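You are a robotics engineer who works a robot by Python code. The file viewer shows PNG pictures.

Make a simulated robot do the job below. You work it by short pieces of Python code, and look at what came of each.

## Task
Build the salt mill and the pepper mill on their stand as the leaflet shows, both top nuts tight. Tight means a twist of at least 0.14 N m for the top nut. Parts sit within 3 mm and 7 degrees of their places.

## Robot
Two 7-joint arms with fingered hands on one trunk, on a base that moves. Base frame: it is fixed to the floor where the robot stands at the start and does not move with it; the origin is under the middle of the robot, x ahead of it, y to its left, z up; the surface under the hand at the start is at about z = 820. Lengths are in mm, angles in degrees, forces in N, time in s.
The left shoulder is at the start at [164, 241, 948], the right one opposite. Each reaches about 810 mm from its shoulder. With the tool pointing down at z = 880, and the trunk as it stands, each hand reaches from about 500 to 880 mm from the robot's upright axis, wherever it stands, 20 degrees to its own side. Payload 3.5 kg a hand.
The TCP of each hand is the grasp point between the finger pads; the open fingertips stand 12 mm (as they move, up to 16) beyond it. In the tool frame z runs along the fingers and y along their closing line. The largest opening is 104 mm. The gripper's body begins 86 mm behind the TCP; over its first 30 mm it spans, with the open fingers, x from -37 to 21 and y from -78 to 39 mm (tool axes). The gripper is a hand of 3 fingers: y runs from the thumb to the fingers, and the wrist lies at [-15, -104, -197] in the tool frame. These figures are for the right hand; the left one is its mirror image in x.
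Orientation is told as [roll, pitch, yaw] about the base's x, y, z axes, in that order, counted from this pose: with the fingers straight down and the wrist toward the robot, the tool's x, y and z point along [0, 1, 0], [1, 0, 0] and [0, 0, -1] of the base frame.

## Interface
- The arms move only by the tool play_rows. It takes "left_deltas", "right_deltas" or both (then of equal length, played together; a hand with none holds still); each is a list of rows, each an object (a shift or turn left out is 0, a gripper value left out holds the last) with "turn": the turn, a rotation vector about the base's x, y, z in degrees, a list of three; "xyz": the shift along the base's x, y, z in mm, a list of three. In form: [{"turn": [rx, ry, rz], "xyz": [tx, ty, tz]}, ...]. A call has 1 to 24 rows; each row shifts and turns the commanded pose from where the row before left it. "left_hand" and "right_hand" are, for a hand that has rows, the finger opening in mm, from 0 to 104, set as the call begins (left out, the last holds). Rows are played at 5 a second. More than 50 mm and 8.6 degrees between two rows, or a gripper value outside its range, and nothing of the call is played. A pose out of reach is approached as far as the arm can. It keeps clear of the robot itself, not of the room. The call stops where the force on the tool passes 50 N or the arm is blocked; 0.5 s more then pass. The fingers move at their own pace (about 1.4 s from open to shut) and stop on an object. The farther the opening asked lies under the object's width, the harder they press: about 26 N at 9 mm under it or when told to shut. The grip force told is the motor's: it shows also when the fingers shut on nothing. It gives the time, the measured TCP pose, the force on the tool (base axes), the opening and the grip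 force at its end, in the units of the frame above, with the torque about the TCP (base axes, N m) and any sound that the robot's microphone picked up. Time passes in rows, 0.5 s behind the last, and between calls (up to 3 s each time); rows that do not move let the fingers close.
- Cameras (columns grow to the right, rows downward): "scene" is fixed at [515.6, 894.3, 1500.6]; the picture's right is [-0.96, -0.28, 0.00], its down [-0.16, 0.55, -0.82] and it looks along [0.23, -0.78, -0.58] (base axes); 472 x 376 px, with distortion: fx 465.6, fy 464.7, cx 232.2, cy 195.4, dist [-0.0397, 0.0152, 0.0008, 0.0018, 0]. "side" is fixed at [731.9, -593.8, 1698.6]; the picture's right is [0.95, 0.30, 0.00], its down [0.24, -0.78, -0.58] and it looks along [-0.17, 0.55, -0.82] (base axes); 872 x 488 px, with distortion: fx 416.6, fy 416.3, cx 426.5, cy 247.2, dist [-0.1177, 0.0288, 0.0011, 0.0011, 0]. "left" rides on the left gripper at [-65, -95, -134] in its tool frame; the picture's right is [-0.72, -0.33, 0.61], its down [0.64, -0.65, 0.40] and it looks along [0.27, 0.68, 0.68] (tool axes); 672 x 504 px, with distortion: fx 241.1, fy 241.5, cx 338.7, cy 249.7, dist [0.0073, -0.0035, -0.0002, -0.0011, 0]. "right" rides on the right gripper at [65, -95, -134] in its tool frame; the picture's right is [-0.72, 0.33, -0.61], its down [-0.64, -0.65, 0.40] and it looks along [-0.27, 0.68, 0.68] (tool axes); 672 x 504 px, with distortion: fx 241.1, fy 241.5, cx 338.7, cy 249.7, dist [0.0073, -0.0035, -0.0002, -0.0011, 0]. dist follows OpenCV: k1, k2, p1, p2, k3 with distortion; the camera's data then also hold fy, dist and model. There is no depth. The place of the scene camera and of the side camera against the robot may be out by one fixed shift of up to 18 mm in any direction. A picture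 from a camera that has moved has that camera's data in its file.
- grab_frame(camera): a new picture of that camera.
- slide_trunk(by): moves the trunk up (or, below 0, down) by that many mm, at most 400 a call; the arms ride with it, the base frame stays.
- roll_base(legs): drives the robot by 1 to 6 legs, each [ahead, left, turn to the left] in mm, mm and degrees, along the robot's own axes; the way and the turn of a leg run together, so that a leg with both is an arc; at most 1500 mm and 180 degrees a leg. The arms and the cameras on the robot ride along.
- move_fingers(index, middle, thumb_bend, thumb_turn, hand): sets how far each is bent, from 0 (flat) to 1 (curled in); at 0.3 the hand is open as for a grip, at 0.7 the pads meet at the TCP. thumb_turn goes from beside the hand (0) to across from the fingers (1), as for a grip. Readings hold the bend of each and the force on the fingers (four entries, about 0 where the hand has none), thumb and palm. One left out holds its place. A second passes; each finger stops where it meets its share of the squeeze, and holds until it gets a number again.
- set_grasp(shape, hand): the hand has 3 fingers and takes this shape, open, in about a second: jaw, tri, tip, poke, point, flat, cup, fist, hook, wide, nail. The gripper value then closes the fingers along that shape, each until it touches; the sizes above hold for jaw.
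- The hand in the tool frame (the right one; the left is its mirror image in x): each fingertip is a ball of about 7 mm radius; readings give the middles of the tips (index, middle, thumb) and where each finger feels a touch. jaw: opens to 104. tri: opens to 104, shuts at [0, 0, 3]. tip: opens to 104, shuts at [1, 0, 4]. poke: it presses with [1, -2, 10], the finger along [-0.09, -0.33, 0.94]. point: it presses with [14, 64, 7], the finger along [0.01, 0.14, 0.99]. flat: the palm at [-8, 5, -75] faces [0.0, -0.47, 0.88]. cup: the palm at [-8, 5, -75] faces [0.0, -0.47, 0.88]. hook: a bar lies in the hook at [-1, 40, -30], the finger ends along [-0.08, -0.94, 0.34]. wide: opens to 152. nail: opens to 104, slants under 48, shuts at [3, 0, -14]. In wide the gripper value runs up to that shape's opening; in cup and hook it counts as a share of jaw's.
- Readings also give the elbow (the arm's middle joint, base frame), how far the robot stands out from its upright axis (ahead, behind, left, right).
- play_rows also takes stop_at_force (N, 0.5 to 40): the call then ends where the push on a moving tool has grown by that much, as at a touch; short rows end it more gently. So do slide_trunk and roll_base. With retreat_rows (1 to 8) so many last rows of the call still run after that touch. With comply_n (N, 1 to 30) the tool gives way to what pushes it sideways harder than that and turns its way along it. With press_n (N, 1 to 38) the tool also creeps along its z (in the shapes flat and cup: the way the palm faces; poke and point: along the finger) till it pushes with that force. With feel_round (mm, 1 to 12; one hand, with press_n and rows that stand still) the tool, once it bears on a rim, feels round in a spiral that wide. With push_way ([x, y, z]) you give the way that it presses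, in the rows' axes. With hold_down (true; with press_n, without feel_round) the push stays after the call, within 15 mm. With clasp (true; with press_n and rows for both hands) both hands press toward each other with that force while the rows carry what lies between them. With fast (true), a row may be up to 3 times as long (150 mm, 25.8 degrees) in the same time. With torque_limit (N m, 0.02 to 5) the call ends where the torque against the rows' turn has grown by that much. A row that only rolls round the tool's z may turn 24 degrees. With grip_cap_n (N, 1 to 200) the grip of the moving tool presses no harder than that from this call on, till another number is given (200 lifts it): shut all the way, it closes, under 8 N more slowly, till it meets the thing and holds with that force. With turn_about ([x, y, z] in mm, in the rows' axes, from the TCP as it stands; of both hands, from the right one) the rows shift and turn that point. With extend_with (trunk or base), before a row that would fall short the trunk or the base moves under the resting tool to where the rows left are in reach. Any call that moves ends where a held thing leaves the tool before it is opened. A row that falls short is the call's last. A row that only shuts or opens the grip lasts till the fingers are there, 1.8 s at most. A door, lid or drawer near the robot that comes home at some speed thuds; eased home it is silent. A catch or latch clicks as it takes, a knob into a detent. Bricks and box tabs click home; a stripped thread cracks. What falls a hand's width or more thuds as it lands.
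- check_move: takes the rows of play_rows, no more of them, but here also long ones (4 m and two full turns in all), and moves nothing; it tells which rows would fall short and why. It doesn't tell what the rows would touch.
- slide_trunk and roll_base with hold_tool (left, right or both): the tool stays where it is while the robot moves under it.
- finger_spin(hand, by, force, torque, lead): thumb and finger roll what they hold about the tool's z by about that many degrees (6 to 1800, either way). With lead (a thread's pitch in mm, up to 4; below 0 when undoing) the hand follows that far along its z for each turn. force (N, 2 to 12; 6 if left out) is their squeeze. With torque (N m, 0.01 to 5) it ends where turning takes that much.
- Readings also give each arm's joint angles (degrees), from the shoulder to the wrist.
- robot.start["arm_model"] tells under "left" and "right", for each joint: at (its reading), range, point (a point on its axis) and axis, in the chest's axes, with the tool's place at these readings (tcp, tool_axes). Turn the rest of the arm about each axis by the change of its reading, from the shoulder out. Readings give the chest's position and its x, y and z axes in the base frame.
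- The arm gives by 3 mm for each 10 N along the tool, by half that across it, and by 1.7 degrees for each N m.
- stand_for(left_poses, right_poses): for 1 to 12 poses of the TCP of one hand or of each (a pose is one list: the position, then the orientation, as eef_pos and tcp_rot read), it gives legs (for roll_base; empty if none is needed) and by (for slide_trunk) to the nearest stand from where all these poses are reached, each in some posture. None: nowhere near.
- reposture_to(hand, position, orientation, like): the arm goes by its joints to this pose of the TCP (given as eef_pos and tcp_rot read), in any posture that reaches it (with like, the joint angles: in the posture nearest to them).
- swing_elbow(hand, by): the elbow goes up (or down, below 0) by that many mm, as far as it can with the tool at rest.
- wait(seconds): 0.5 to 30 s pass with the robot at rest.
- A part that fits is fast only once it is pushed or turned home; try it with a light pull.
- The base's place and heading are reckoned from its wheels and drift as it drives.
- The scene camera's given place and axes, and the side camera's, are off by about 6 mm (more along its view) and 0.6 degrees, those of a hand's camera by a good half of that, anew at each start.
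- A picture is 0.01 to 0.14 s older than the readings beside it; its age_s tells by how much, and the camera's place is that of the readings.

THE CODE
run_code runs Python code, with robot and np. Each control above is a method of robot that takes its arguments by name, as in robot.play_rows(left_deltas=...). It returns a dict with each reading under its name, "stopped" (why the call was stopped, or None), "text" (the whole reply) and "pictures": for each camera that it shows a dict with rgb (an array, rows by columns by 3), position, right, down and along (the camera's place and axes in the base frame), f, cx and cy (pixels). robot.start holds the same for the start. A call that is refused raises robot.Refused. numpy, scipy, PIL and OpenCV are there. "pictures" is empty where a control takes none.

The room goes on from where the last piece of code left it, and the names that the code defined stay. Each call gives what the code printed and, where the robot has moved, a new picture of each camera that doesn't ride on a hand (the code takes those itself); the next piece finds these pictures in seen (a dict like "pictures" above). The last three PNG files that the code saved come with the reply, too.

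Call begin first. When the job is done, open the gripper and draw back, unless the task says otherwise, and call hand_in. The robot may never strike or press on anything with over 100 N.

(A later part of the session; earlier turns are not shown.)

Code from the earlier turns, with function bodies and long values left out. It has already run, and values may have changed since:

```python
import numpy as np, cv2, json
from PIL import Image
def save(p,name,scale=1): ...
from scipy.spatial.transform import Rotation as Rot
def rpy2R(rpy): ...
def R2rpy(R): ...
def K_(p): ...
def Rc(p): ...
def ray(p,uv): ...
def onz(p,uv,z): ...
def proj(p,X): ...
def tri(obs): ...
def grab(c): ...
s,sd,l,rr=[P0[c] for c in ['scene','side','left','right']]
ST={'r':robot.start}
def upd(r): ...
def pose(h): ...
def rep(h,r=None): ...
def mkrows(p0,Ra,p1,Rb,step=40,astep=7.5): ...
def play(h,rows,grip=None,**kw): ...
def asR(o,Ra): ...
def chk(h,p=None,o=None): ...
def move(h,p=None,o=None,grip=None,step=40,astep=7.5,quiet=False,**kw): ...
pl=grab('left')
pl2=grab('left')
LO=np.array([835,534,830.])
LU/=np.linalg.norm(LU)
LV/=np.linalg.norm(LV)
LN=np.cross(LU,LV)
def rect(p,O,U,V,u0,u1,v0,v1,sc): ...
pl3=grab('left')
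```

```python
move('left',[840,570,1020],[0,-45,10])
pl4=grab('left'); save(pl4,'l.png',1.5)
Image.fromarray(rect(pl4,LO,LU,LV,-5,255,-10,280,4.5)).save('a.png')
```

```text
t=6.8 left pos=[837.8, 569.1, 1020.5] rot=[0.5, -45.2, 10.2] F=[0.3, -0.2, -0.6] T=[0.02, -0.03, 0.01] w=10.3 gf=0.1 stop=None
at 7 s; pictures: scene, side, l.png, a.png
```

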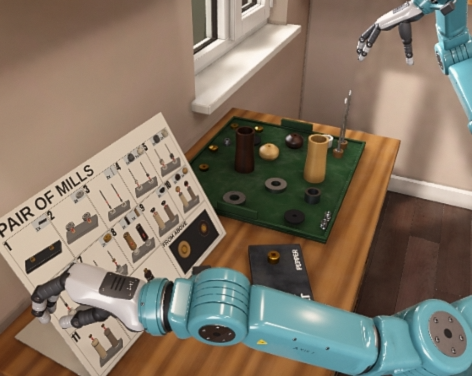

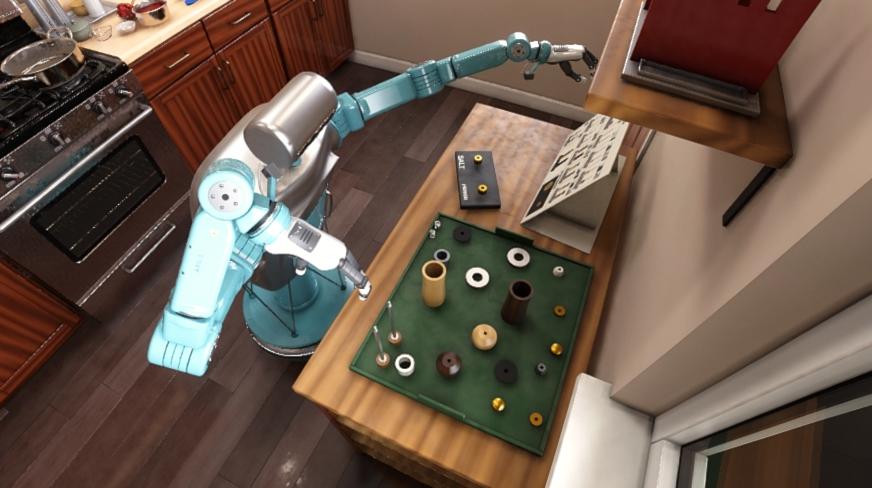

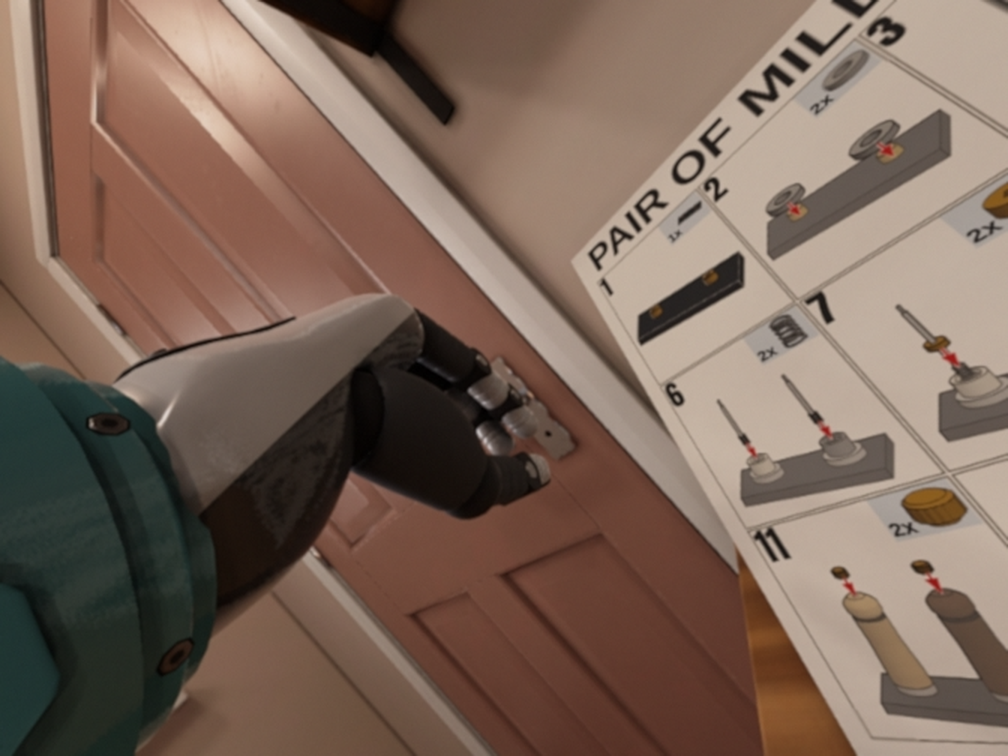

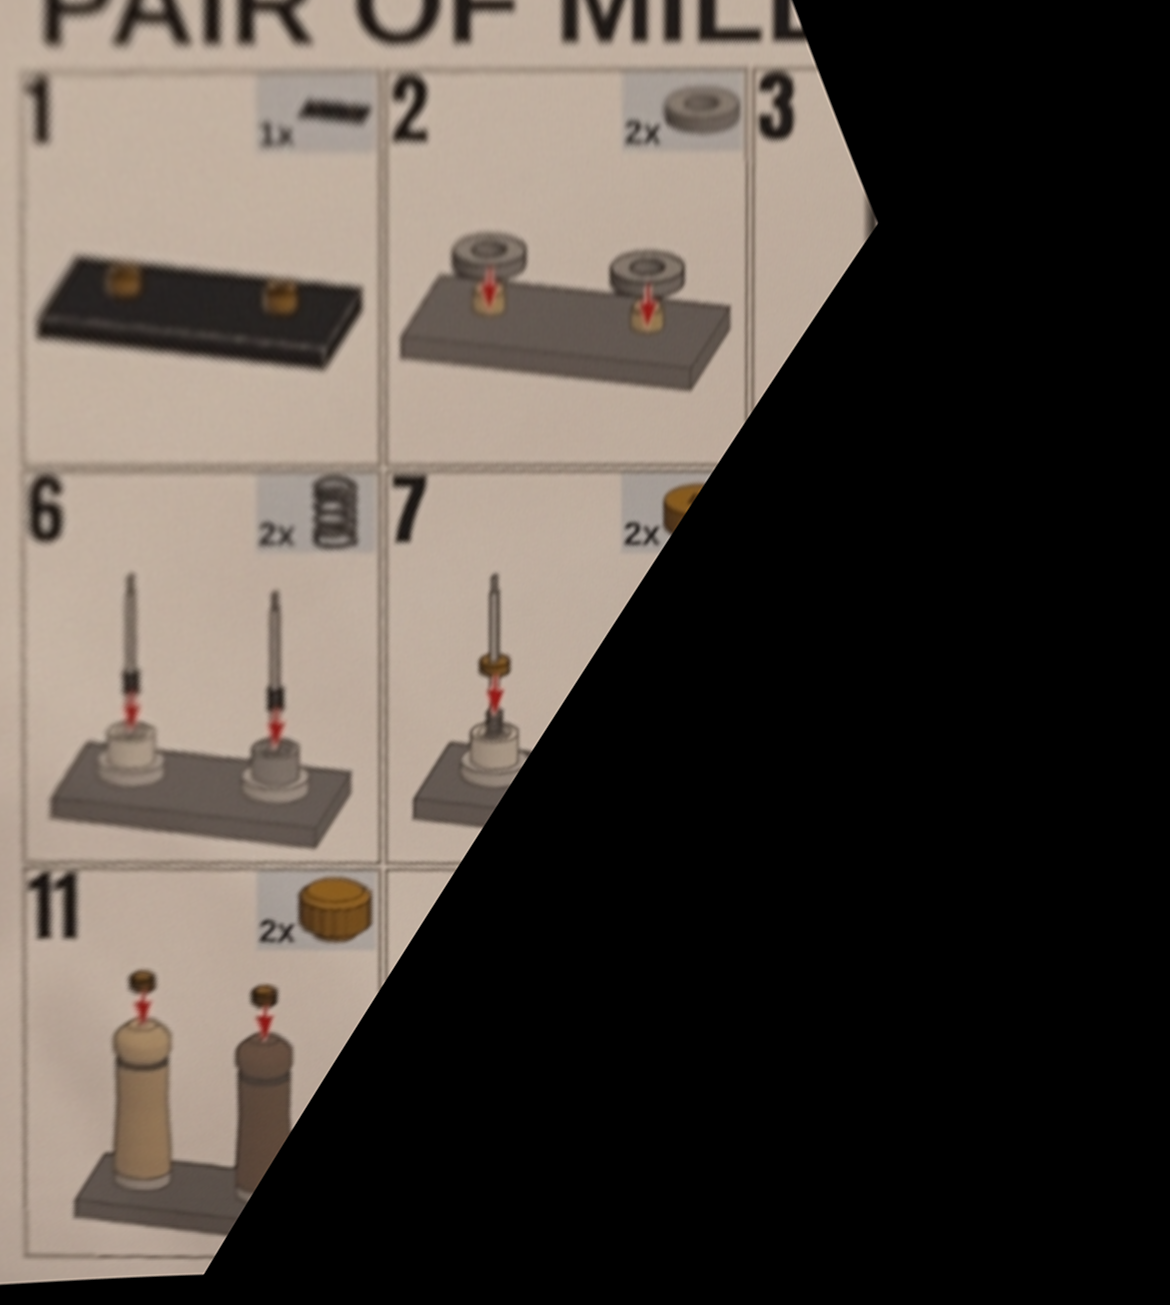

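```python
move('left',[830,490,1030],[0,-35,0])
pl5=grab('left')
Image.fromarray(rect(pl5,LO,LU,LV,75,260,-10,280,4.5)).save('a.png')
move('left',[700,400,1000],[0,-10,0])
move('left',[640,330,930],[0,0,0])
pl6=grab('left'); save(pl6,'l.png',2)
```

```text
t=7.9 left pos=[830.8, 488.9, 1032.1] rot=[-0.2, -35.1, 0.1] F=[0.7, 0.5, -0.3] T=[-0.03, 0.0, 0.0] w=10.3 gf=0.1 stop=None
t=9.9 left pos=[699.8, 400.8, 998.3] rot=[-0.1, -9.9, 0.2] F=[0.2, -0.5, -0.4] T=[0.03, 0.03, 0.02] w=10.3 gf=0.1 stop=None
t=11.0 left pos=[640.8, 330.8, 930.7] rot=[-0.3, -0.3, -0.3] F=[-0.9, 0.4, -0.1] T=[-0.02, 0.0, 0.0] w=10.3 gf=0.0 stop=None
at 11 s; pictures: scene, side, a.png, l.png
```

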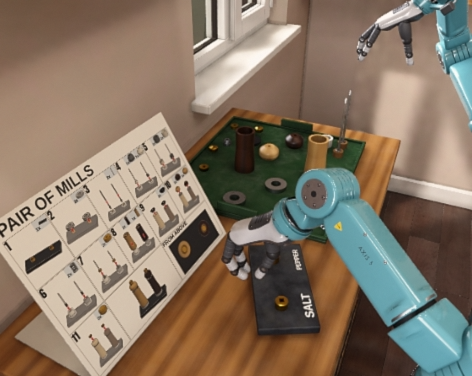

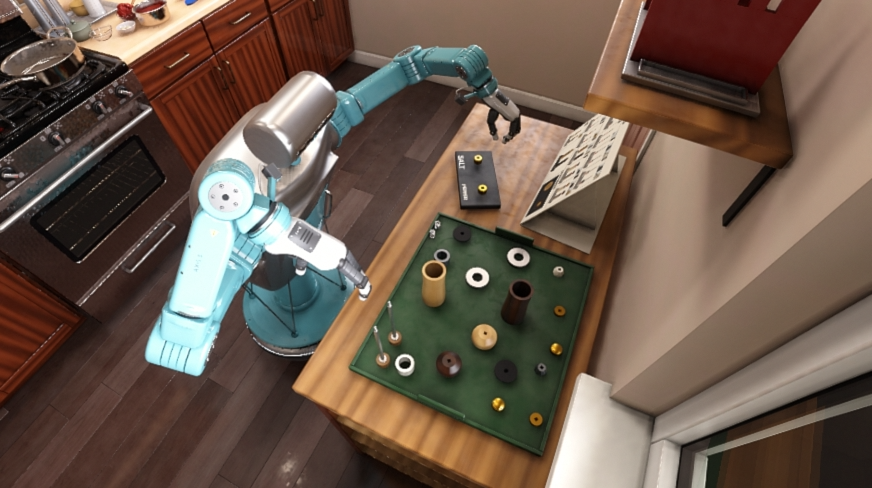

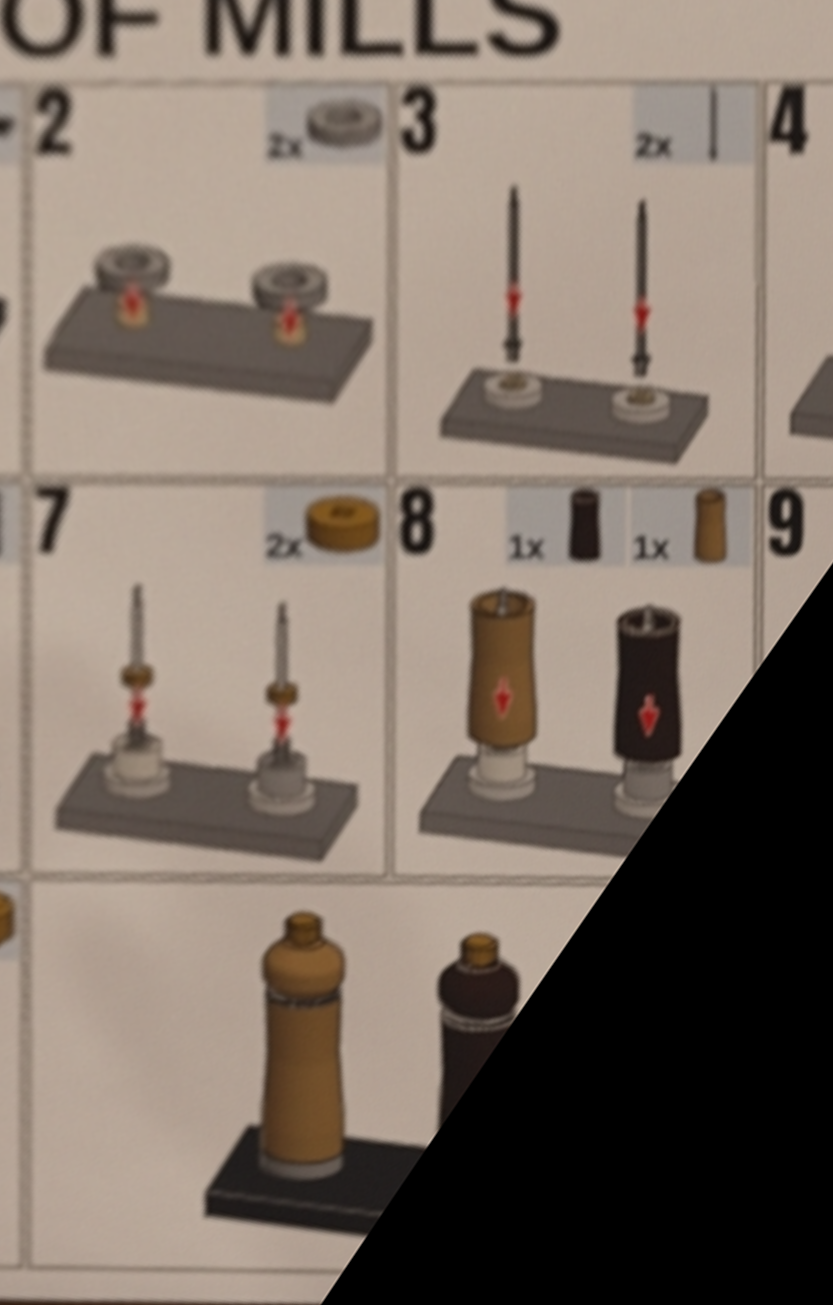

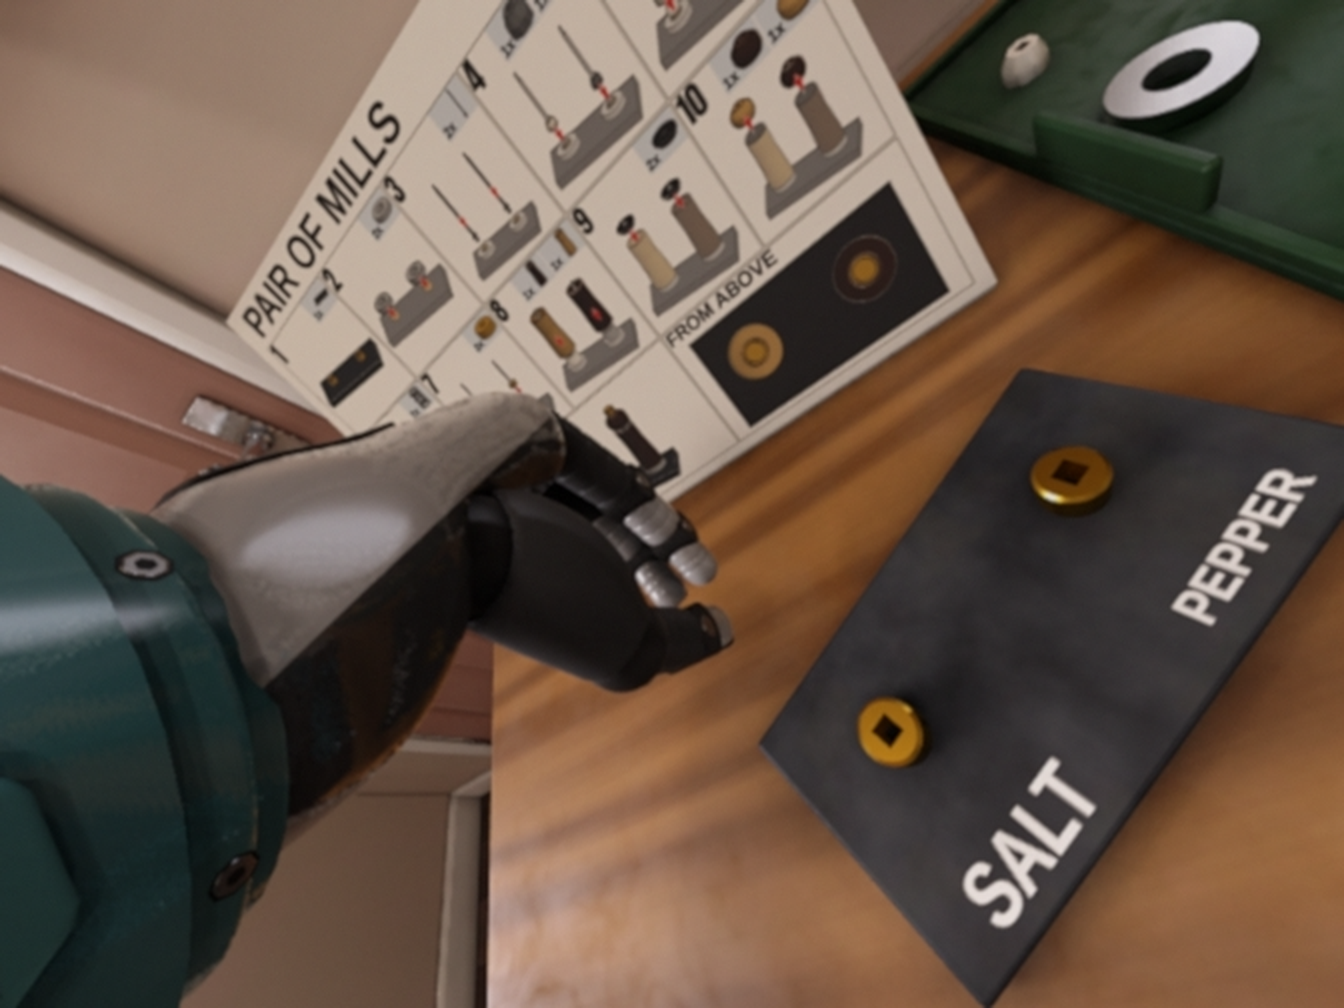

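```python
VIEWS=[]
def snap(h,tag=''):
    p=grab(h); p=dict(p); p['hand']=h; p['tcp'],p['Rt']=pose(h); p['tag']=tag; p['t']=ST['r']['t']; p['q']=ST['r'][h+'_joint angles'];p['tips']=ST['r'][h+'_fingertips']; VIEWS.append(p); return p
def wait(s=0.5): return upd(robot.wait(seconds=s))
wait(0.5);snap('left','stand')
move('left',[660,290,930],[0,0,0]);wait();snap('left','stand')
move('left',[640,230,930],[0,0,25]);wait();snap('left','stand')
move('left',[640,230,1020],[0,0,0]);wait();snap('left','stand')
print(chk('left',[750,60,1020],[0,10,0])['text'])
move('left',[750,60,1020],[0,10,0]);wait();p=snap('left','tray')
save(p,'l.png',2)
def ortho(p,z,x0,x1,y0,y1,sc):
    # picture: up = +x, right = -y
    return rect(p,np.array([0,0,z]),np.array([0,-1.,0]),np.array([1.,0,0]),-y1,-y0,x0,x1,sc)
Image.fromarray(ortho(p,835,450,1000,-450,130,2)).save('a.png')
```

```text
t=12.3 left pos=[659.4, 290.8, 930.1] rot=[0.4, 0.2, 0.4] F=[-0.4, -0.9, -0.4] T=[0.03, 0.01, 0.01] w=10.3 gf=0.1 stop=None
t=14.0 left pos=[640.6, 229.6, 929.6] rot=[-0.1, -0.2, 25.3] F=[0.0, -0.5, -0.2] T=[-0.02, 0.01, 0.0] w=10.3 gf=0.0 stop=None
t=15.7 left pos=[641.3, 230.2, 1020.6] rot=[-0.1, 0.1, -0.2] F=[-0.1, 1.0, -0.5] T=[-0.01, -0.01, 0.03] w=10.3 gf=0.1 stop=None
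left hand would fall short: row 1 (row 1: the arm is stretched; short by 35.0 mm and 2.0 degrees; no clear posture reaches the last pose from here; it does with the base 100.0 mm ahead and 0.0 to the left; it does with the tool turned by [0.0, -30.0, 0.0] degrees about the base axes; with extend_with the robot looks for a place from which the rows are in reach)
left fingertips at the last pose, as now bent (base frame): [[760.0, 54.0, 1013.0], [760.0, 71.0, 1013.0], [736.0, 60.0, 1018.0]]
t=18.0 left pos=[730.5, 88.4, 1018.3] rot=[0.2, 8.4, 0.0] F=[0.1, -0.5, 0.1] T=[0.03, 0.01, 0.0] w=10.3 gf=0.2 stop=None
at 19 s; pictures: scene, side, l.png, a.png
```

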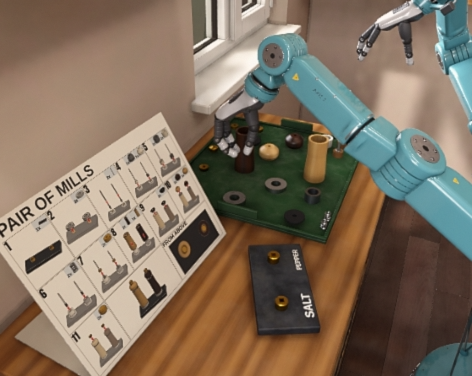

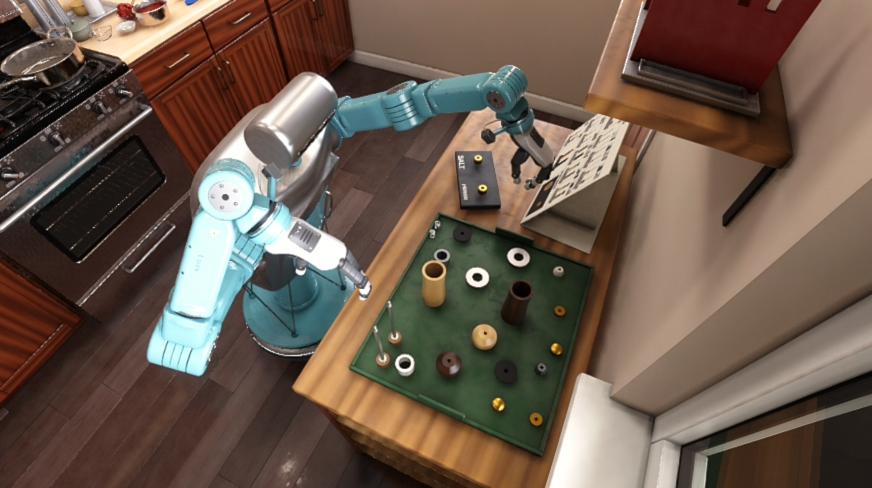

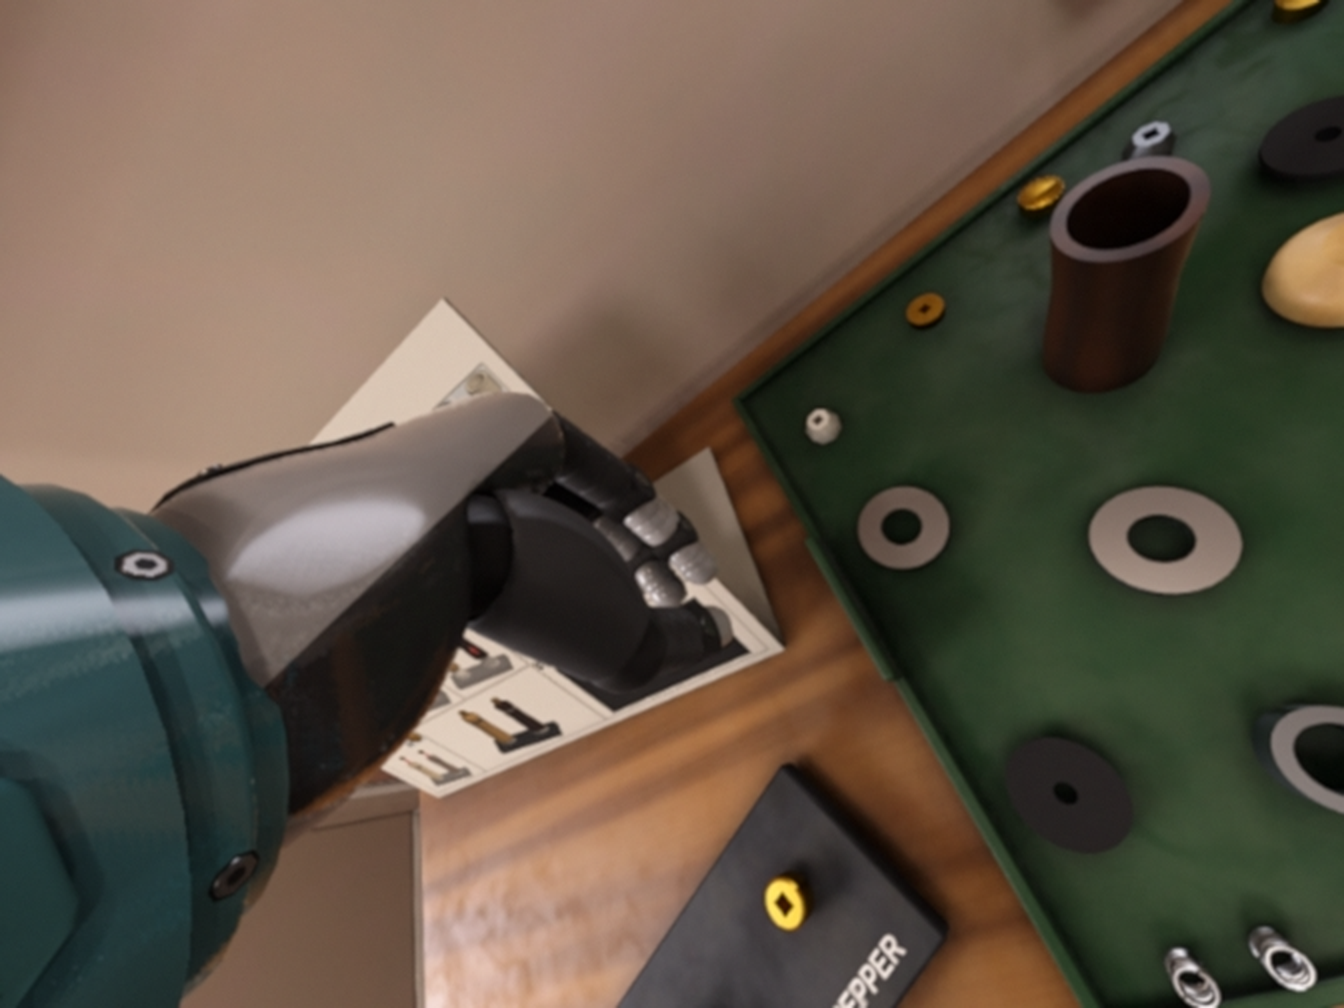

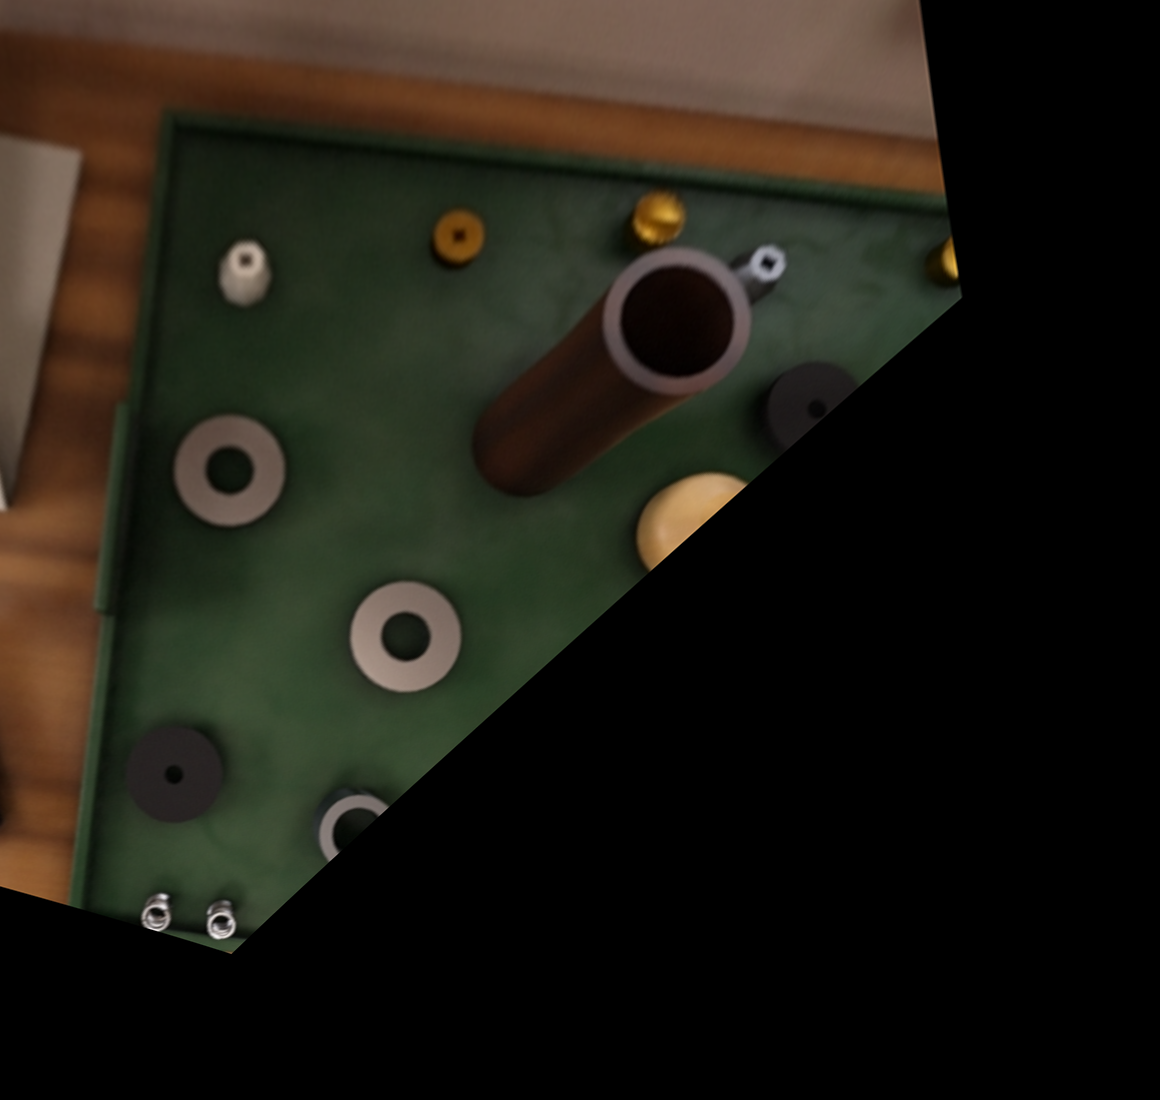

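```python
move('left',[620,330,1020],[0,0,0])
AM=robot.start['arm_model']
def fk(h,q,cp=None,ca=None):
    m=AM[h]; cp=np.array(ST['r']['chest position']) if cp is None else cp; ca=np.array(ST['r']['chest axes']).T if ca is None else ca
    R=np.eye(3);t=np.zeros(3);pts=[];axs=[]
    for i in range(7):
        a=np.array(m['axis'][i]);a/=np.linalg.norm(a);p=np.array(m['point'][i])
        pts.append(cp+ca@(R@p+t));axs.append(ca@R@a)
        Ri=Rot.from_rotvec(a*np.radians(q[i]-m['at'][i])).as_matrix()
        t=R@(p-Ri@p)+t;R=R@Ri
    return cp+ca@(R@np.array(m['tcp'])+t), ca@R@np.array(m['tool_axes']).T, np.array(pts),np.array(axs)
r=ST['r']
for h in ['left','right']:
    p,R,pts,_=fk(h,r[h+'_joint angles']);print(p,R2rpy(R),r[h+'_eef_pos'],r[h+'_tcp_rot'],r[h+'_joint angles'])
print(r['chest position'],r['chest axes'],r['robot x, y, heading'],r['stands out'])
print(chk('right',[600,-330,1080],[0,5,0])['text'])
move('right',[600,-380,1090],[0,5,0],grip=10);wait();p=snap('right','tray');save(p,'r.png',2)
```

```text
t=20.7 left pos=[618.5, 330.1, 1021.4] rot=[-0.2, -0.1, 0.1] F=[0.1, -0.4, -0.2] T=[-0.01, 0.0, 0.04] w=10.3 gf=0.1 stop=None
[ 619.38  329.48 1020.49] [-0.12 -0.21  0.03] [618.5, 330.1, 1021.4] [-0.2, -0.1, 0.1] [143.2, 55.0, -76.7, 88.8, 85.2, -96.4, 33.1]
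[ 473.36 -312.62 1099.1 ] [-0.1   0.13  0.1 ] [474.0, -313.6, 1099.9] [0.0, -0.1, 0.0] [160.0, 58.5, -71.0, 100.2, 100.1, -115.2, 44.6]
[147.8, 0.2, 951.9] [[0.9122, 0.0, -0.4098], [0.0001, 1.0, 0.0001], [0.4098, -0.0001, 0.9122]] [-0.5, -3.5, -0.0] [672.0, 240.0, 540.0, 555.0]
every row is in reach
right fingertips at the last pose, as now bent (base frame): [[657.0, -323.0, 1073.0], [657.0, -340.0, 1071.0], [540.0, -329.0, 1084.0]]
t=22.0 right pos=[598.3, -378.6, 1090.8] rot=[-0.2, 5.2, 0.1] F=[0.5, 0.0, -0.2] T=[0.0, -0.04, 0.02] w=32.3 gf=0.0 stop=None
at 23 s; pictures: scene, side, r.png
```

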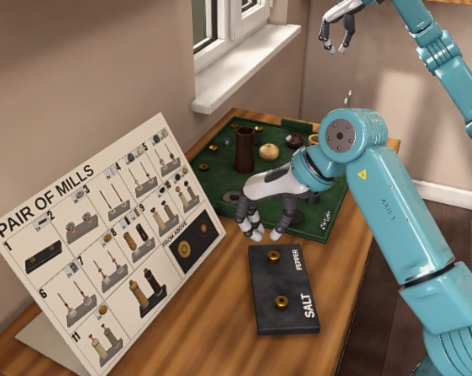

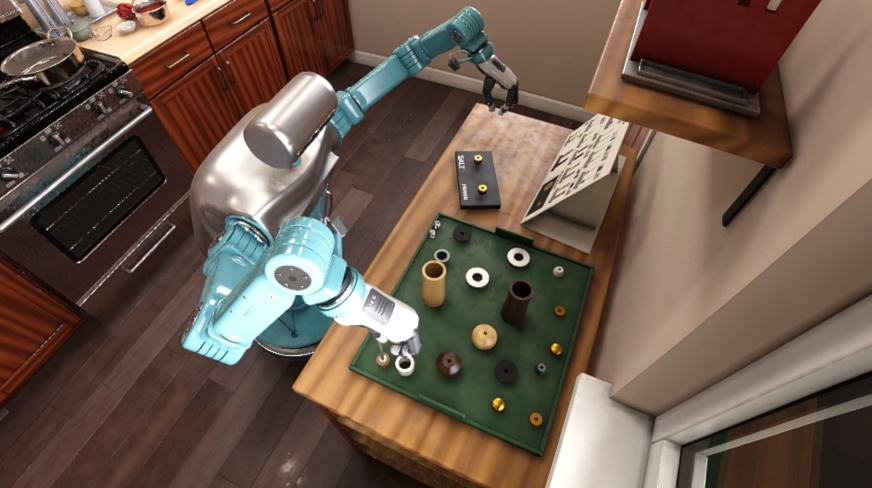

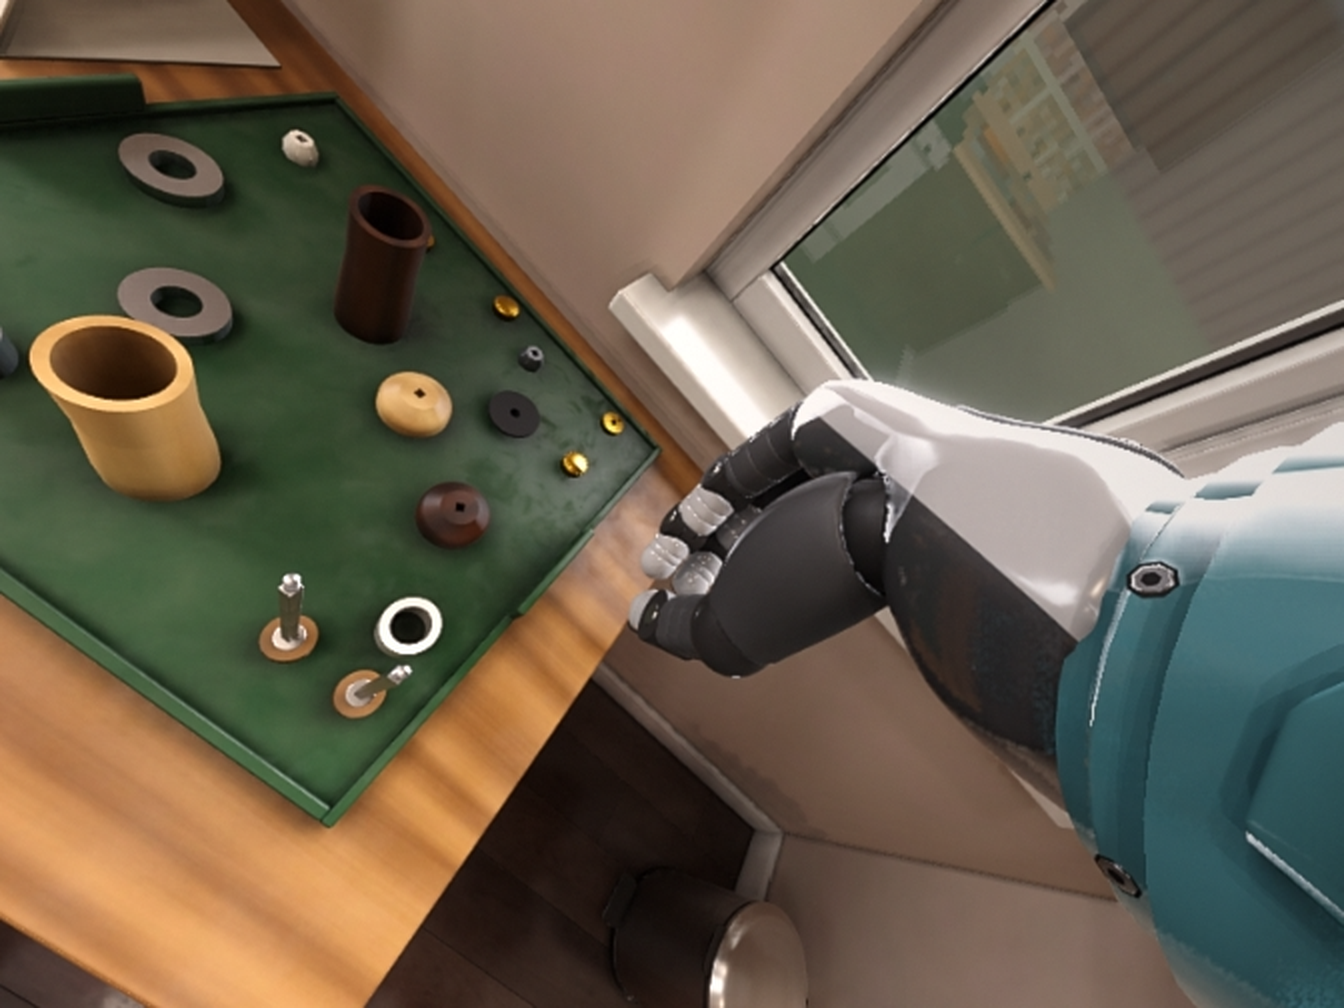

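```python
pr=VIEWS[-1]; pL=VIEWS[-2]
h2=lambda *a: np.array(a)/2.; h15=lambda *a: np.array(a)/1.5
O={
'ringA':[(pr,h2(172,165)),(pL,h2(903,527)),(rr,h15(267,170))],
'ringB':[(pr,h2(175,301)),(pL,h2(1163,539)),(l,h15(759,307))],
'rotW':[(pr,h2(303,139)),(pL,h2(818,419)),(l,h15(624,280))],
'rotD':[(pr,h2(533,354)),(pL,h2(1151,134)),(l,h15(768,151))],
'bodyD':[(pr,h2(389,216)),(pL,h2(1130,208)),(l,h15(728,178))],
'bodyL':[(pr,h2(112,363)),(rr,h15(303,274)),(l,h15(908,231))],
'knobL':[(pr,h2(419,393)),(rr,h15(403,300)),(l,h15(832,188))],
'knobD':[(pr,h2(460,507)),(rr,h15(434,366)),(l,h15(963,142))],
'lid1':[(pL,h2(1065,793)),(rr,h15(123,188)),(l,h15(716,407))],
'lid2':[(pr,h2(514,413)),(pL,h2(1328,134)),(l,h15(832,150))],
'wash1':[(pL,h2(925,309)),(l,h15(673,229))],
'wash2':[(pr,h2(613,423)),(l,h15(833,92))],
'nut1':[(pr,h2(506,306)),(pL,h2(1041,192)),(rr,h15(439,250))],
'nut2':[(pr,h2(575,463)),(l,h15(888,100))],
'burrD':[(rr,h15(185,260)),(l,h15(808,368))],
'burrW':[(pr,h2(411,626)),(rr,h15(415,429))],
'spr1':[(pL,h2(1194,986)),(rr,h15(26,200)),(l,h15(755,459))],
'spr2':[(pL,h2(1290,968)),(rr,h15(62,230)),(l,h15(787,443))],
'sh1top':[(pr,h2(291,579)),(rr,h15(425,373))],
'sh1bot':[(pr,h2(289,638)),(rr,h15(357,432))],
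'sh2top':[(pr,h2(405,670)),(rr,h15(471,421))],
'sh2bot':[(pr,h2(359,692)),(rr,h15(395,464))],
'sill':[(pr,h2(610,303)),(rr,h15(502,248)),(s,np.array([629,318])/3)],
'sill2':[(pr,h2(651,273)),(rr,h15(524,231)),(s,np.array([577,309])/3)],
'shelfback':[(pl2,h2(268,160)),(pl4,h15(382,40))],
'trayNR':[(pr,h2(329,822)),(rr,h15(385,535))],
}
PR={}
for k,v in O.items():
    X,e=tri(v);PR[k]=X;print(k,X,np.round(e,1))
for z in (1300,1350,1400): print(z,onz(sd,(585,108),z),onz(sd,(785,168),z))
```

```text
ringA [763.67  14.22 837.89] [1.1 1.4 0.4]
ringB [680.41 -73.09 838.97] [2.2 1.2 2.3]
rotW [865.33   4.96 840.17] [2.4 2.1 3.7]
rotD [ 860.66 -247.36  843.54] [0.7 1.7 1.9]
bodyD [ 779.11 -136.94  938.79] [1.2 0.9 1.8]
bodyL [ 596.39 -147.82  940.91] [1.7 0.9 2.1]
knobL [ 730.65 -215.29  860.76] [2.6 2.6 1.2]
knobD [ 675.75 -297.84  861.17] [2.8 0.6 2.5]
lid1 [613.03  41.72 838.51] [1.3 2.9 2.9]
lid2 [ 792.   -274.18  839.76] [1.1 1.  2. ]
wash1 [ 887.11 -103.76  826.21] [1.1 1.1]
wash2 [ 866.3  -350.58  839.79] [0.7 0.7]
nut1 [ 886.42 -195.67  840.24] [0.2 0.2 0.3]
nut2 [ 790.12 -345.16  844.9 ] [1. 1.]
burrD [585.66 -48.14 850.71] [2.3 2.3]
burrW [ 594.44 -326.51  847.83] [0.5 0.5]
spr1 [544.54  50.82 843.78] [0.8 3.5 3.5]
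spr2 [540.85  18.5  844.97] [1.2 3.9 3.5]
sh1top [ 553.61 -276.64 1000.8 ] [0.6 0.6]
sh1bot [ 552.54 -276.15  842.89] [0.2 0.2]
sh2top [ 548.74 -331.1   996.41] [0.5 0.5]
sh2bot [ 546.56 -329.13  846.95] [0.1 0.1]
sill [ 914.66 -271.17  923.56] [ 8.  11.6 19.4]
sill2 [ 976.59 -278.81  932.74] [3.  4.9 7.9]
shelfback [1095.48  517.78 1399.85] [5.7 5.7]
trayNR [ 485.28 -364.68  833.14] [0.2 0.2]
1300 [ 807.79   14.1  1300.  ] [1116.73  -22.77 1300.  ]
1350 [ 798.27  -62.15 1350.  ] [1068.45  -94.4  1350.  ]
1400 [ 788.75 -138.41 1400.  ] [1020.18 -166.03 1400.  ]
at 23 s; pictures: none, as the robot has not moved
```

```python
TR=[]
def trk():
    r=ST['r'];a=np.array(r['chest axes']);TR.append((r['chest position'],np.degrees(np.arctan2(a[2,0],a[2,2]))));print(TR[-1],r['trunk travel left (down, up)'],r['stands out'],r['left_eef_pos'],r['right_eef_pos'],r['stopped'])
trk()
for d in (50,50,50):
    upd(robot.slide_trunk(by=d));trk()
print(ST['r']['text'])
```

```text
([148.6, -0.8, 951.5], np.float64(24.28130301479686)) [-45.0, 709.0] [671.0, 240.0, 540.0, 514.0] [618.2, 330.0, 1021.6] [598.1, -378.5, 1090.9] None
([124.1, -0.5, 1000.5], np.float64(20.236177674788568)) [-95.0, 659.0] [673.0, 240.0, 509.0, 496.0] [620.0, 330.2, 1069.8] [599.8, -379.6, 1139.0] None
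([103.2, -0.5, 1051.8], np.float64(16.475875356026524)) [-145.0, 609.0] [674.0, 240.0, 477.0, 473.0] [621.9, 329.8, 1119.8] [600.3, -380.4, 1188.0] None
([82.1, -0.4, 1102.0], np.float64(13.102405098794936)) [-195.0, 559.0] [674.0, 240.0, 451.0, 452.0] [621.4, 330.2, 1170.0] [599.7, -378.9, 1239.1] None
t: 26.4
left_eef_pos: [621.4, 330.2, 1170.0]
left_tcp_rot: [-0.1, 0.3, -0.2]
left_force: [0.6, -0.1, 0.2]
left_ft_torque: [-0.01, -0.02, -0.03]
left_grip_width: 10.3
left_gripper_force: 0.1
left_shape: jaw
left_bend: [0.66, 0.66, 0.66, 1.0]
left_finger forces: [0.0, 0.0, 0.0, 0.0, 0.0, 0.0]
left_fingertips: [[-5.3, 12.5, 3.6], [11.4, 12.6, 3.7], [0.5, -13.1, 2.4]]
left_joint angles: [105.3, 29.8, -25.4, 70.3, 42.3, -114.9, 11.8]
left_elbow: [367.4, 380.6, 1137.0]
right_eef_pos: [599.7, -378.9, 1239.1]
right_tcp_rot: [-0.1, 5.0, 0.0]
right_force: [0.7, -0.2, 0.2]
right_ft_torque: [-0.03, 0.01, 0.0]
right_grip_width: 9.2
right_gripper_force: 0.0
right_shape: jaw
right_bend: [0.66, 0.66, 0.66, 1.0]
right_finger forces: [0.0, 0.0, 0.0, 0.0, 0.0, 0.0]
right_fingertips: [[6.5, 11.1, 4.1], [-11.1, 11.9, 4.0], [0.3, -13.1, 2.8]]
right_joint angles: [125.3, 28.4, -33.2, 43.2, 42.0, -115.1, -1.2]
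right_elbow: [345.3, -368.4, 1224.6]
trunk travel left (down, up): [-195.0, 559.0]
robot x, y, heading: [-0.4, -3.5, -0.0]
stands out: [674.0, 240.0, 451.0, 452.0]
chest position: [82.1, -0.4, 1102.0]
chest axes: [[0.974, 0.0, -0.2267], [0.0, 1.0, 0.0001], [0.2267, -0.0001, 0.974]]
at 26 s; pictures: scene, side
```

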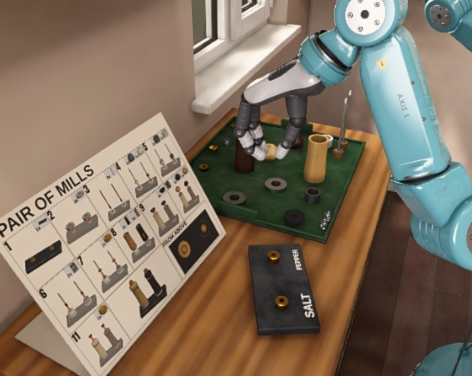

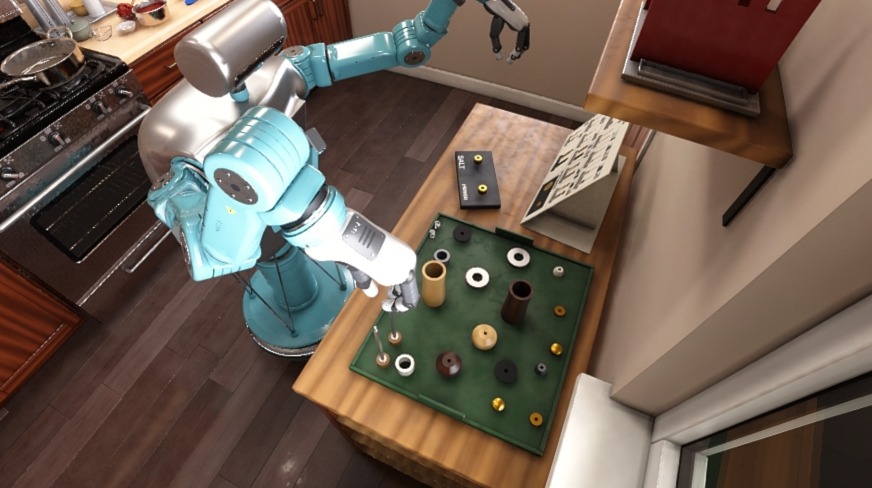

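```python
import time
def rodr(a,t):
    K=np.array([[0,-a[2],a[1]],[a[2],0,-a[0]],[-a[1],a[0],0]]);return np.eye(3)+np.sin(t)*K+(1-np.cos(t))*K@K
AX={h:np.array(AM[h]['axis'])/np.linalg.norm(AM[h]['axis'],axis=1)[:,None] for h in AM}
PT={h:np.array(AM[h]['point']) for h in AM}
def fkc(h,q):
    m=AM[h];R=np.eye(3);t=np.zeros(3);pts=np.zeros((7,3));axs=np.zeros((7,3))
    for i in range(7):
        a=AX[h][i];p=PT[h][i];pts[i]=R@p+t;axs[i]=R@a
        Ri=rodr(a,np.radians(q[i]-m['at'][i]));t=R@(p-Ri@p)+t;R=R@Ri
    return R@np.array(m['tcp'])+t,R@np.array(m['tool_axes']).T,pts,axs
def ik(h,p,R,cp,ca,q0,it=40,marg=2):
    pc=ca.T@(p-cp);Rg=ca.T@R;q=np.array(q0,float);lo,hi=np.array(AM[h]['range']).T;lo=lo+marg;hi=hi-marg;q=np.clip(q,lo,hi)
    for k in range(it):
        x,Rx,pts,axs=fkc(h,q);e=np.r_[pc-x,200*cv2.Rodrigues(Rg@Rx.T)[0][:,0]]
        if np.linalg.norm(e)<0.5: return q,0
        J=np.vstack([np.cross(axs,x-pts).T,200*axs.T]);w=np.ones(7)
        for _ in range(2):
            Jw=J*w;dq=np.degrees(Jw.T@np.linalg.solve(Jw@Jw.T+100*np.eye(6),e))
            w=np.where(((q<=lo)&(dq<0))|((q>=hi)&(dq>0)),0,w)
        m=np.abs(dq).max()
        if m>20:dq*=20/m
        q=np.clip(q+dq,lo,hi)
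    return q,np.linalg.norm(e)
def chest(bx,by,hd,k):
    cp,a=TR[k];Rz=Rot.from_euler('z',hd,degrees=True).as_matrix()
    return np.array([bx,by,0])+Rz@np.array([cp[0],0,cp[2]]),Rz@Rot.from_euler('y',a,degrees=True).as_matrix()
seeds=[[158,58,-70,100,99,-110,45],[105,30,-25,70,42,-100,10],[120,70,-90,80,90,-80,20]]
def feas(h,p,R,cp,ca):
    for q0 in seeds:
        q,e=ik(h,np.array(p,float),R,cp,ca,q0,25)
        if e<1:return q
    return None
T={'wash2':(866,-350,835),'nut1':(886,-196,835),'rotW':(865,5,835),'spr':(543,35,835),'spr^':(543,35,1000),'sh':(550,-300,960),'salt':(598,328,850),'salt^':(598,328,1050),'pep^':(632,205,1050)}
yaws=list(range(-60,121,20))
t0=time.time()
for cfg in [(100,0,0,0),(110,50,0,1),(110,50,0,2),(110,80,10,1),(100,100,0,1)]:
    cp,ca=chest(*cfg);print(cfg)
    for k,p in T.items():
        print('  ',k,[y for y in yaws if feas('right',p,rpy2R([0,0,y]),cp,ca) is not None])
print(time.time()-t0)
```

```text
(100, 0, 0, 0)
   wash2 [-60, -40, -20, 0, 20, 40]
   nut1 [-60, -40, -20, 0, 20, 40]
   rotW [-20, 0, 20, 40]
   spr [-60, -40, -20, 0, 20, 40, 60, 80, 100, 120]
   spr^ [-40, -20, 0, 20, 40, 60, 80, 100, 120]
   sh [-20, 0, 20, 40, 60, 80, 100, 120]
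   salt []
   salt^ []
   pep^ [40, 60]
(110, 50, 0, 1)
   wash2 [-60, -40, -20, 0, 20]
   nut1 [-60, -40, -20, 0, 20, 40]
   rotW [-40, -20, 0, 20, 40, 60]
   spr [-60, -40, -20, 0, 20, 40, 60, 80, 100, 120]
   spr^ [-60, -40, -20, 0, 20, 40, 60, 80, 100, 120]
   sh [-40, -20, 0, 20, 40, 60, 80, 100, 120]
   salt []
   salt^ []
   pep^ [0, 20, 40, 60, 80, 100]
(110, 50, 0, 2)
   wash2 [-60, -40, -20, 0, 20]
   nut1 [-40, -20, 0, 20]
   rotW [-20, 0, 20, 40]
   spr [-60, -40, -20, 0, 20, 40, 60, 80, 100, 120]
   spr^ [-60, -40, -20, 0, 20, 40, 60, 80, 100, 120]
   sh [-60, -40, -20, 0, 20, 40, 60, 80, 100, 120]
   salt []
   salt^ []
   pep^ [0, 20, 40, 60, 80, 100]
(110, 80, 10, 1)
   wash2 [-60, -40, -20, 0, 20]
   nut1 [-60, -40, -20, 0, 20, 40, 60]
   rotW [-60, -40, -20, 0, 20, 40, 60, 80]
   spr [-60, -40, 80, 100, 120]
   spr^ [-60, -40, -20, 0, 20, 40, 60, 80, 100, 120]
   sh [-60, -40, -20, 0, 20, 40, 60, 80, 100, 120]
   salt [0, 20, 40, 60, 80, 100, 120]
   salt^ [20, 40, 60, 80, 100]
   pep^ [-40, -20, 0, 20, 40, 60, 80, 100, 120]
(100, 100, 0, 1)
   wash2 [-60, -40, -20, 0]
   nut1 [-60, -40, -20, 0, 20]
   rotW [-40, -20, 0, 20, 40]
   spr [-60, -40, -20, 0, 20, 40, 60, 80, 100, 120]
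   spr^ [-60, -40, -20, 0, 20, 40, 60, 80, 100, 120]
   sh [-40, -20, 0, 20, 40, 60, 80, 100, 120]
   salt [40, 60, 80, 100]
   salt^ [40, 60, 80]
   pep^ [-20, 0, 20, 40, 60, 80, 100, 120]
9.51281213760376
at 26 s; pictures: none, as the robot has not moved
```

```python
T={'wash2':(866,-350,835,27),'wash2v':(866,-350,835,0),'nut2':(790,-345,835,0),'nut1':(886,-196,835,0),'rotW':(865,5,835,27),'spr':(543,35,835,27),'spr^':(543,35,1000,27),'sh':(550,-300,900,27),'salt':(598,328,850,27),'salt^':(598,328,1050,27),'saltv':(598,328,850,0),'salt^v':(598,328,1040,0),'pep':(632,205,850,27),'pep^v':(632,205,1040,0)}
yaws=list(range(-80,121,20))
for cfg in [(120,100,5,1),(125,120,10,1),(120,110,0,1),(120,100,10,2)]:
    cp,ca=chest(*cfg);print(cfg)
    for k,p in T.items():
        print('  ',k,[y for y in yaws if feas('right',p[:3],rpy2R([p[3],0,y]),cp,ca) is not None])
```

```text
(120, 100, 5, 1)
   wash2 [-80, -60, -40, -20, 0]
   wash2v [-80, -60, -40, -20, 0, 20]
   nut2 [-80, -60, -40, -20, 0, 20, 40, 60]
   nut1 [-80, -60, -40, -20, 0, 20, 40]
   rotW [-80, -60, -40, -20, 0, 20, 40]
   spr [40, 60, 80, 100, 120]
   spr^ [-40, 20, 40, 60, 80, 100, 120]
   sh [-20, 0, 20, 40, 60, 80, 100]
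   salt [-20, 0, 20, 40, 60, 80, 100]
   salt^ [-20, 0, 20, 40, 60, 80]
   saltv [20, 40, 60, 80, 100, 120]
   salt^v [20, 40, 60, 80, 100]
   pep [-40, -20, 0, 20, 40, 60, 80, 100, 120]
   pep^v [-40, -20, 0, 20, 40, 60, 80, 100, 120]
(125, 120, 10, 1)
   wash2 [-80, -60, -40, -20, 0]
   wash2v [-80, -60, -40, -20, 0, 20]
   nut2 [-80, -60, -40, -20, 0, 20, 40, 60]
   nut1 [-80, -60, -40, -20, 0, 20, 40, 60]
   rotW [-80, -60, -40, -20, 0, 20, 40]
   spr [60, 80, 100, 120]
   spr^ [20, 40, 60, 80, 100, 120]
   sh [-40, -20, 0, 20, 40, 60, 80, 100]
   salt [-40, -20, 0, 20, 40, 60, 80, 100, 120]
   salt^ [-40, -20, 0, 20, 40, 60, 80, 100]
   saltv [-20, 0, 20, 40, 60, 80, 100, 120]
   salt^v [-20, 0, 20, 40, 60, 80, 100, 120]
   pep [-40, -20, 0, 20, 40, 60, 80, 100, 120]
   pep^v [-60, -40, -20, 0, 20, 40, 60, 80, 100, 120]
(120, 110, 0, 1)
   wash2 [-80, -60, -40, -20]
   wash2v [-80, -60, -40, -20, 0, 20]
   nut2 [-80, -60, -40, -20, 0, 20, 40, 60]
   nut1 [-60, -40, -20, 0, 20, 40]
   rotW [-80, -60, -40, -20, 0, 20]
   spr [40, 60, 80, 100, 120]
   spr^ [-40, -20, 0, 20, 40, 60, 80, 100, 120]
   sh [-20, 0, 20, 40, 60, 80, 100]
   salt [-20, 0, 20, 40, 60, 80]
   salt^ [-20, 0, 20, 40, 60]
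   saltv [20, 40, 60, 80, 100, 120]
   salt^v [40, 60, 80, 100]
   pep [-40, -20, 0, 20, 40, 60, 80, 100]
   pep^v [-40, -20, 0, 20, 40, 60, 80, 100, 120]
(120, 100, 10, 2)
   wash2 [-80, -60, -40, -20]
   wash2v [-80, -60, -40, -20, 0, 20]
   nut2 [-80, -60, -40, -20, 0, 20, 40, 60]
   nut1 [-80, -60, -40, -20, 0, 20, 40]
   rotW [-80, -60, -40, -20, 0, 20, 40]
   spr [40, 60, 80, 100, 120]
   spr^ [40, 60, 80, 100, 120]
   sh [-20, 0, 20, 40, 60, 80, 100]
   salt [-40, -20, 0, 20, 40, 60, 80, 100]
   salt^ [-40, -20, 0, 20, 40, 60, 80]
   saltv [0, 20, 40, 60, 80, 100, 120]
   salt^v [0, 20, 40, 60, 80, 100, 120]
   pep [-40, -20, 0, 20, 40, 60, 80, 100, 120]
   pep^v [-60, -40, -20, 0, 20, 40, 60, 80, 100, 120]
at 26 s; pictures: none, as the robot has not moved
```

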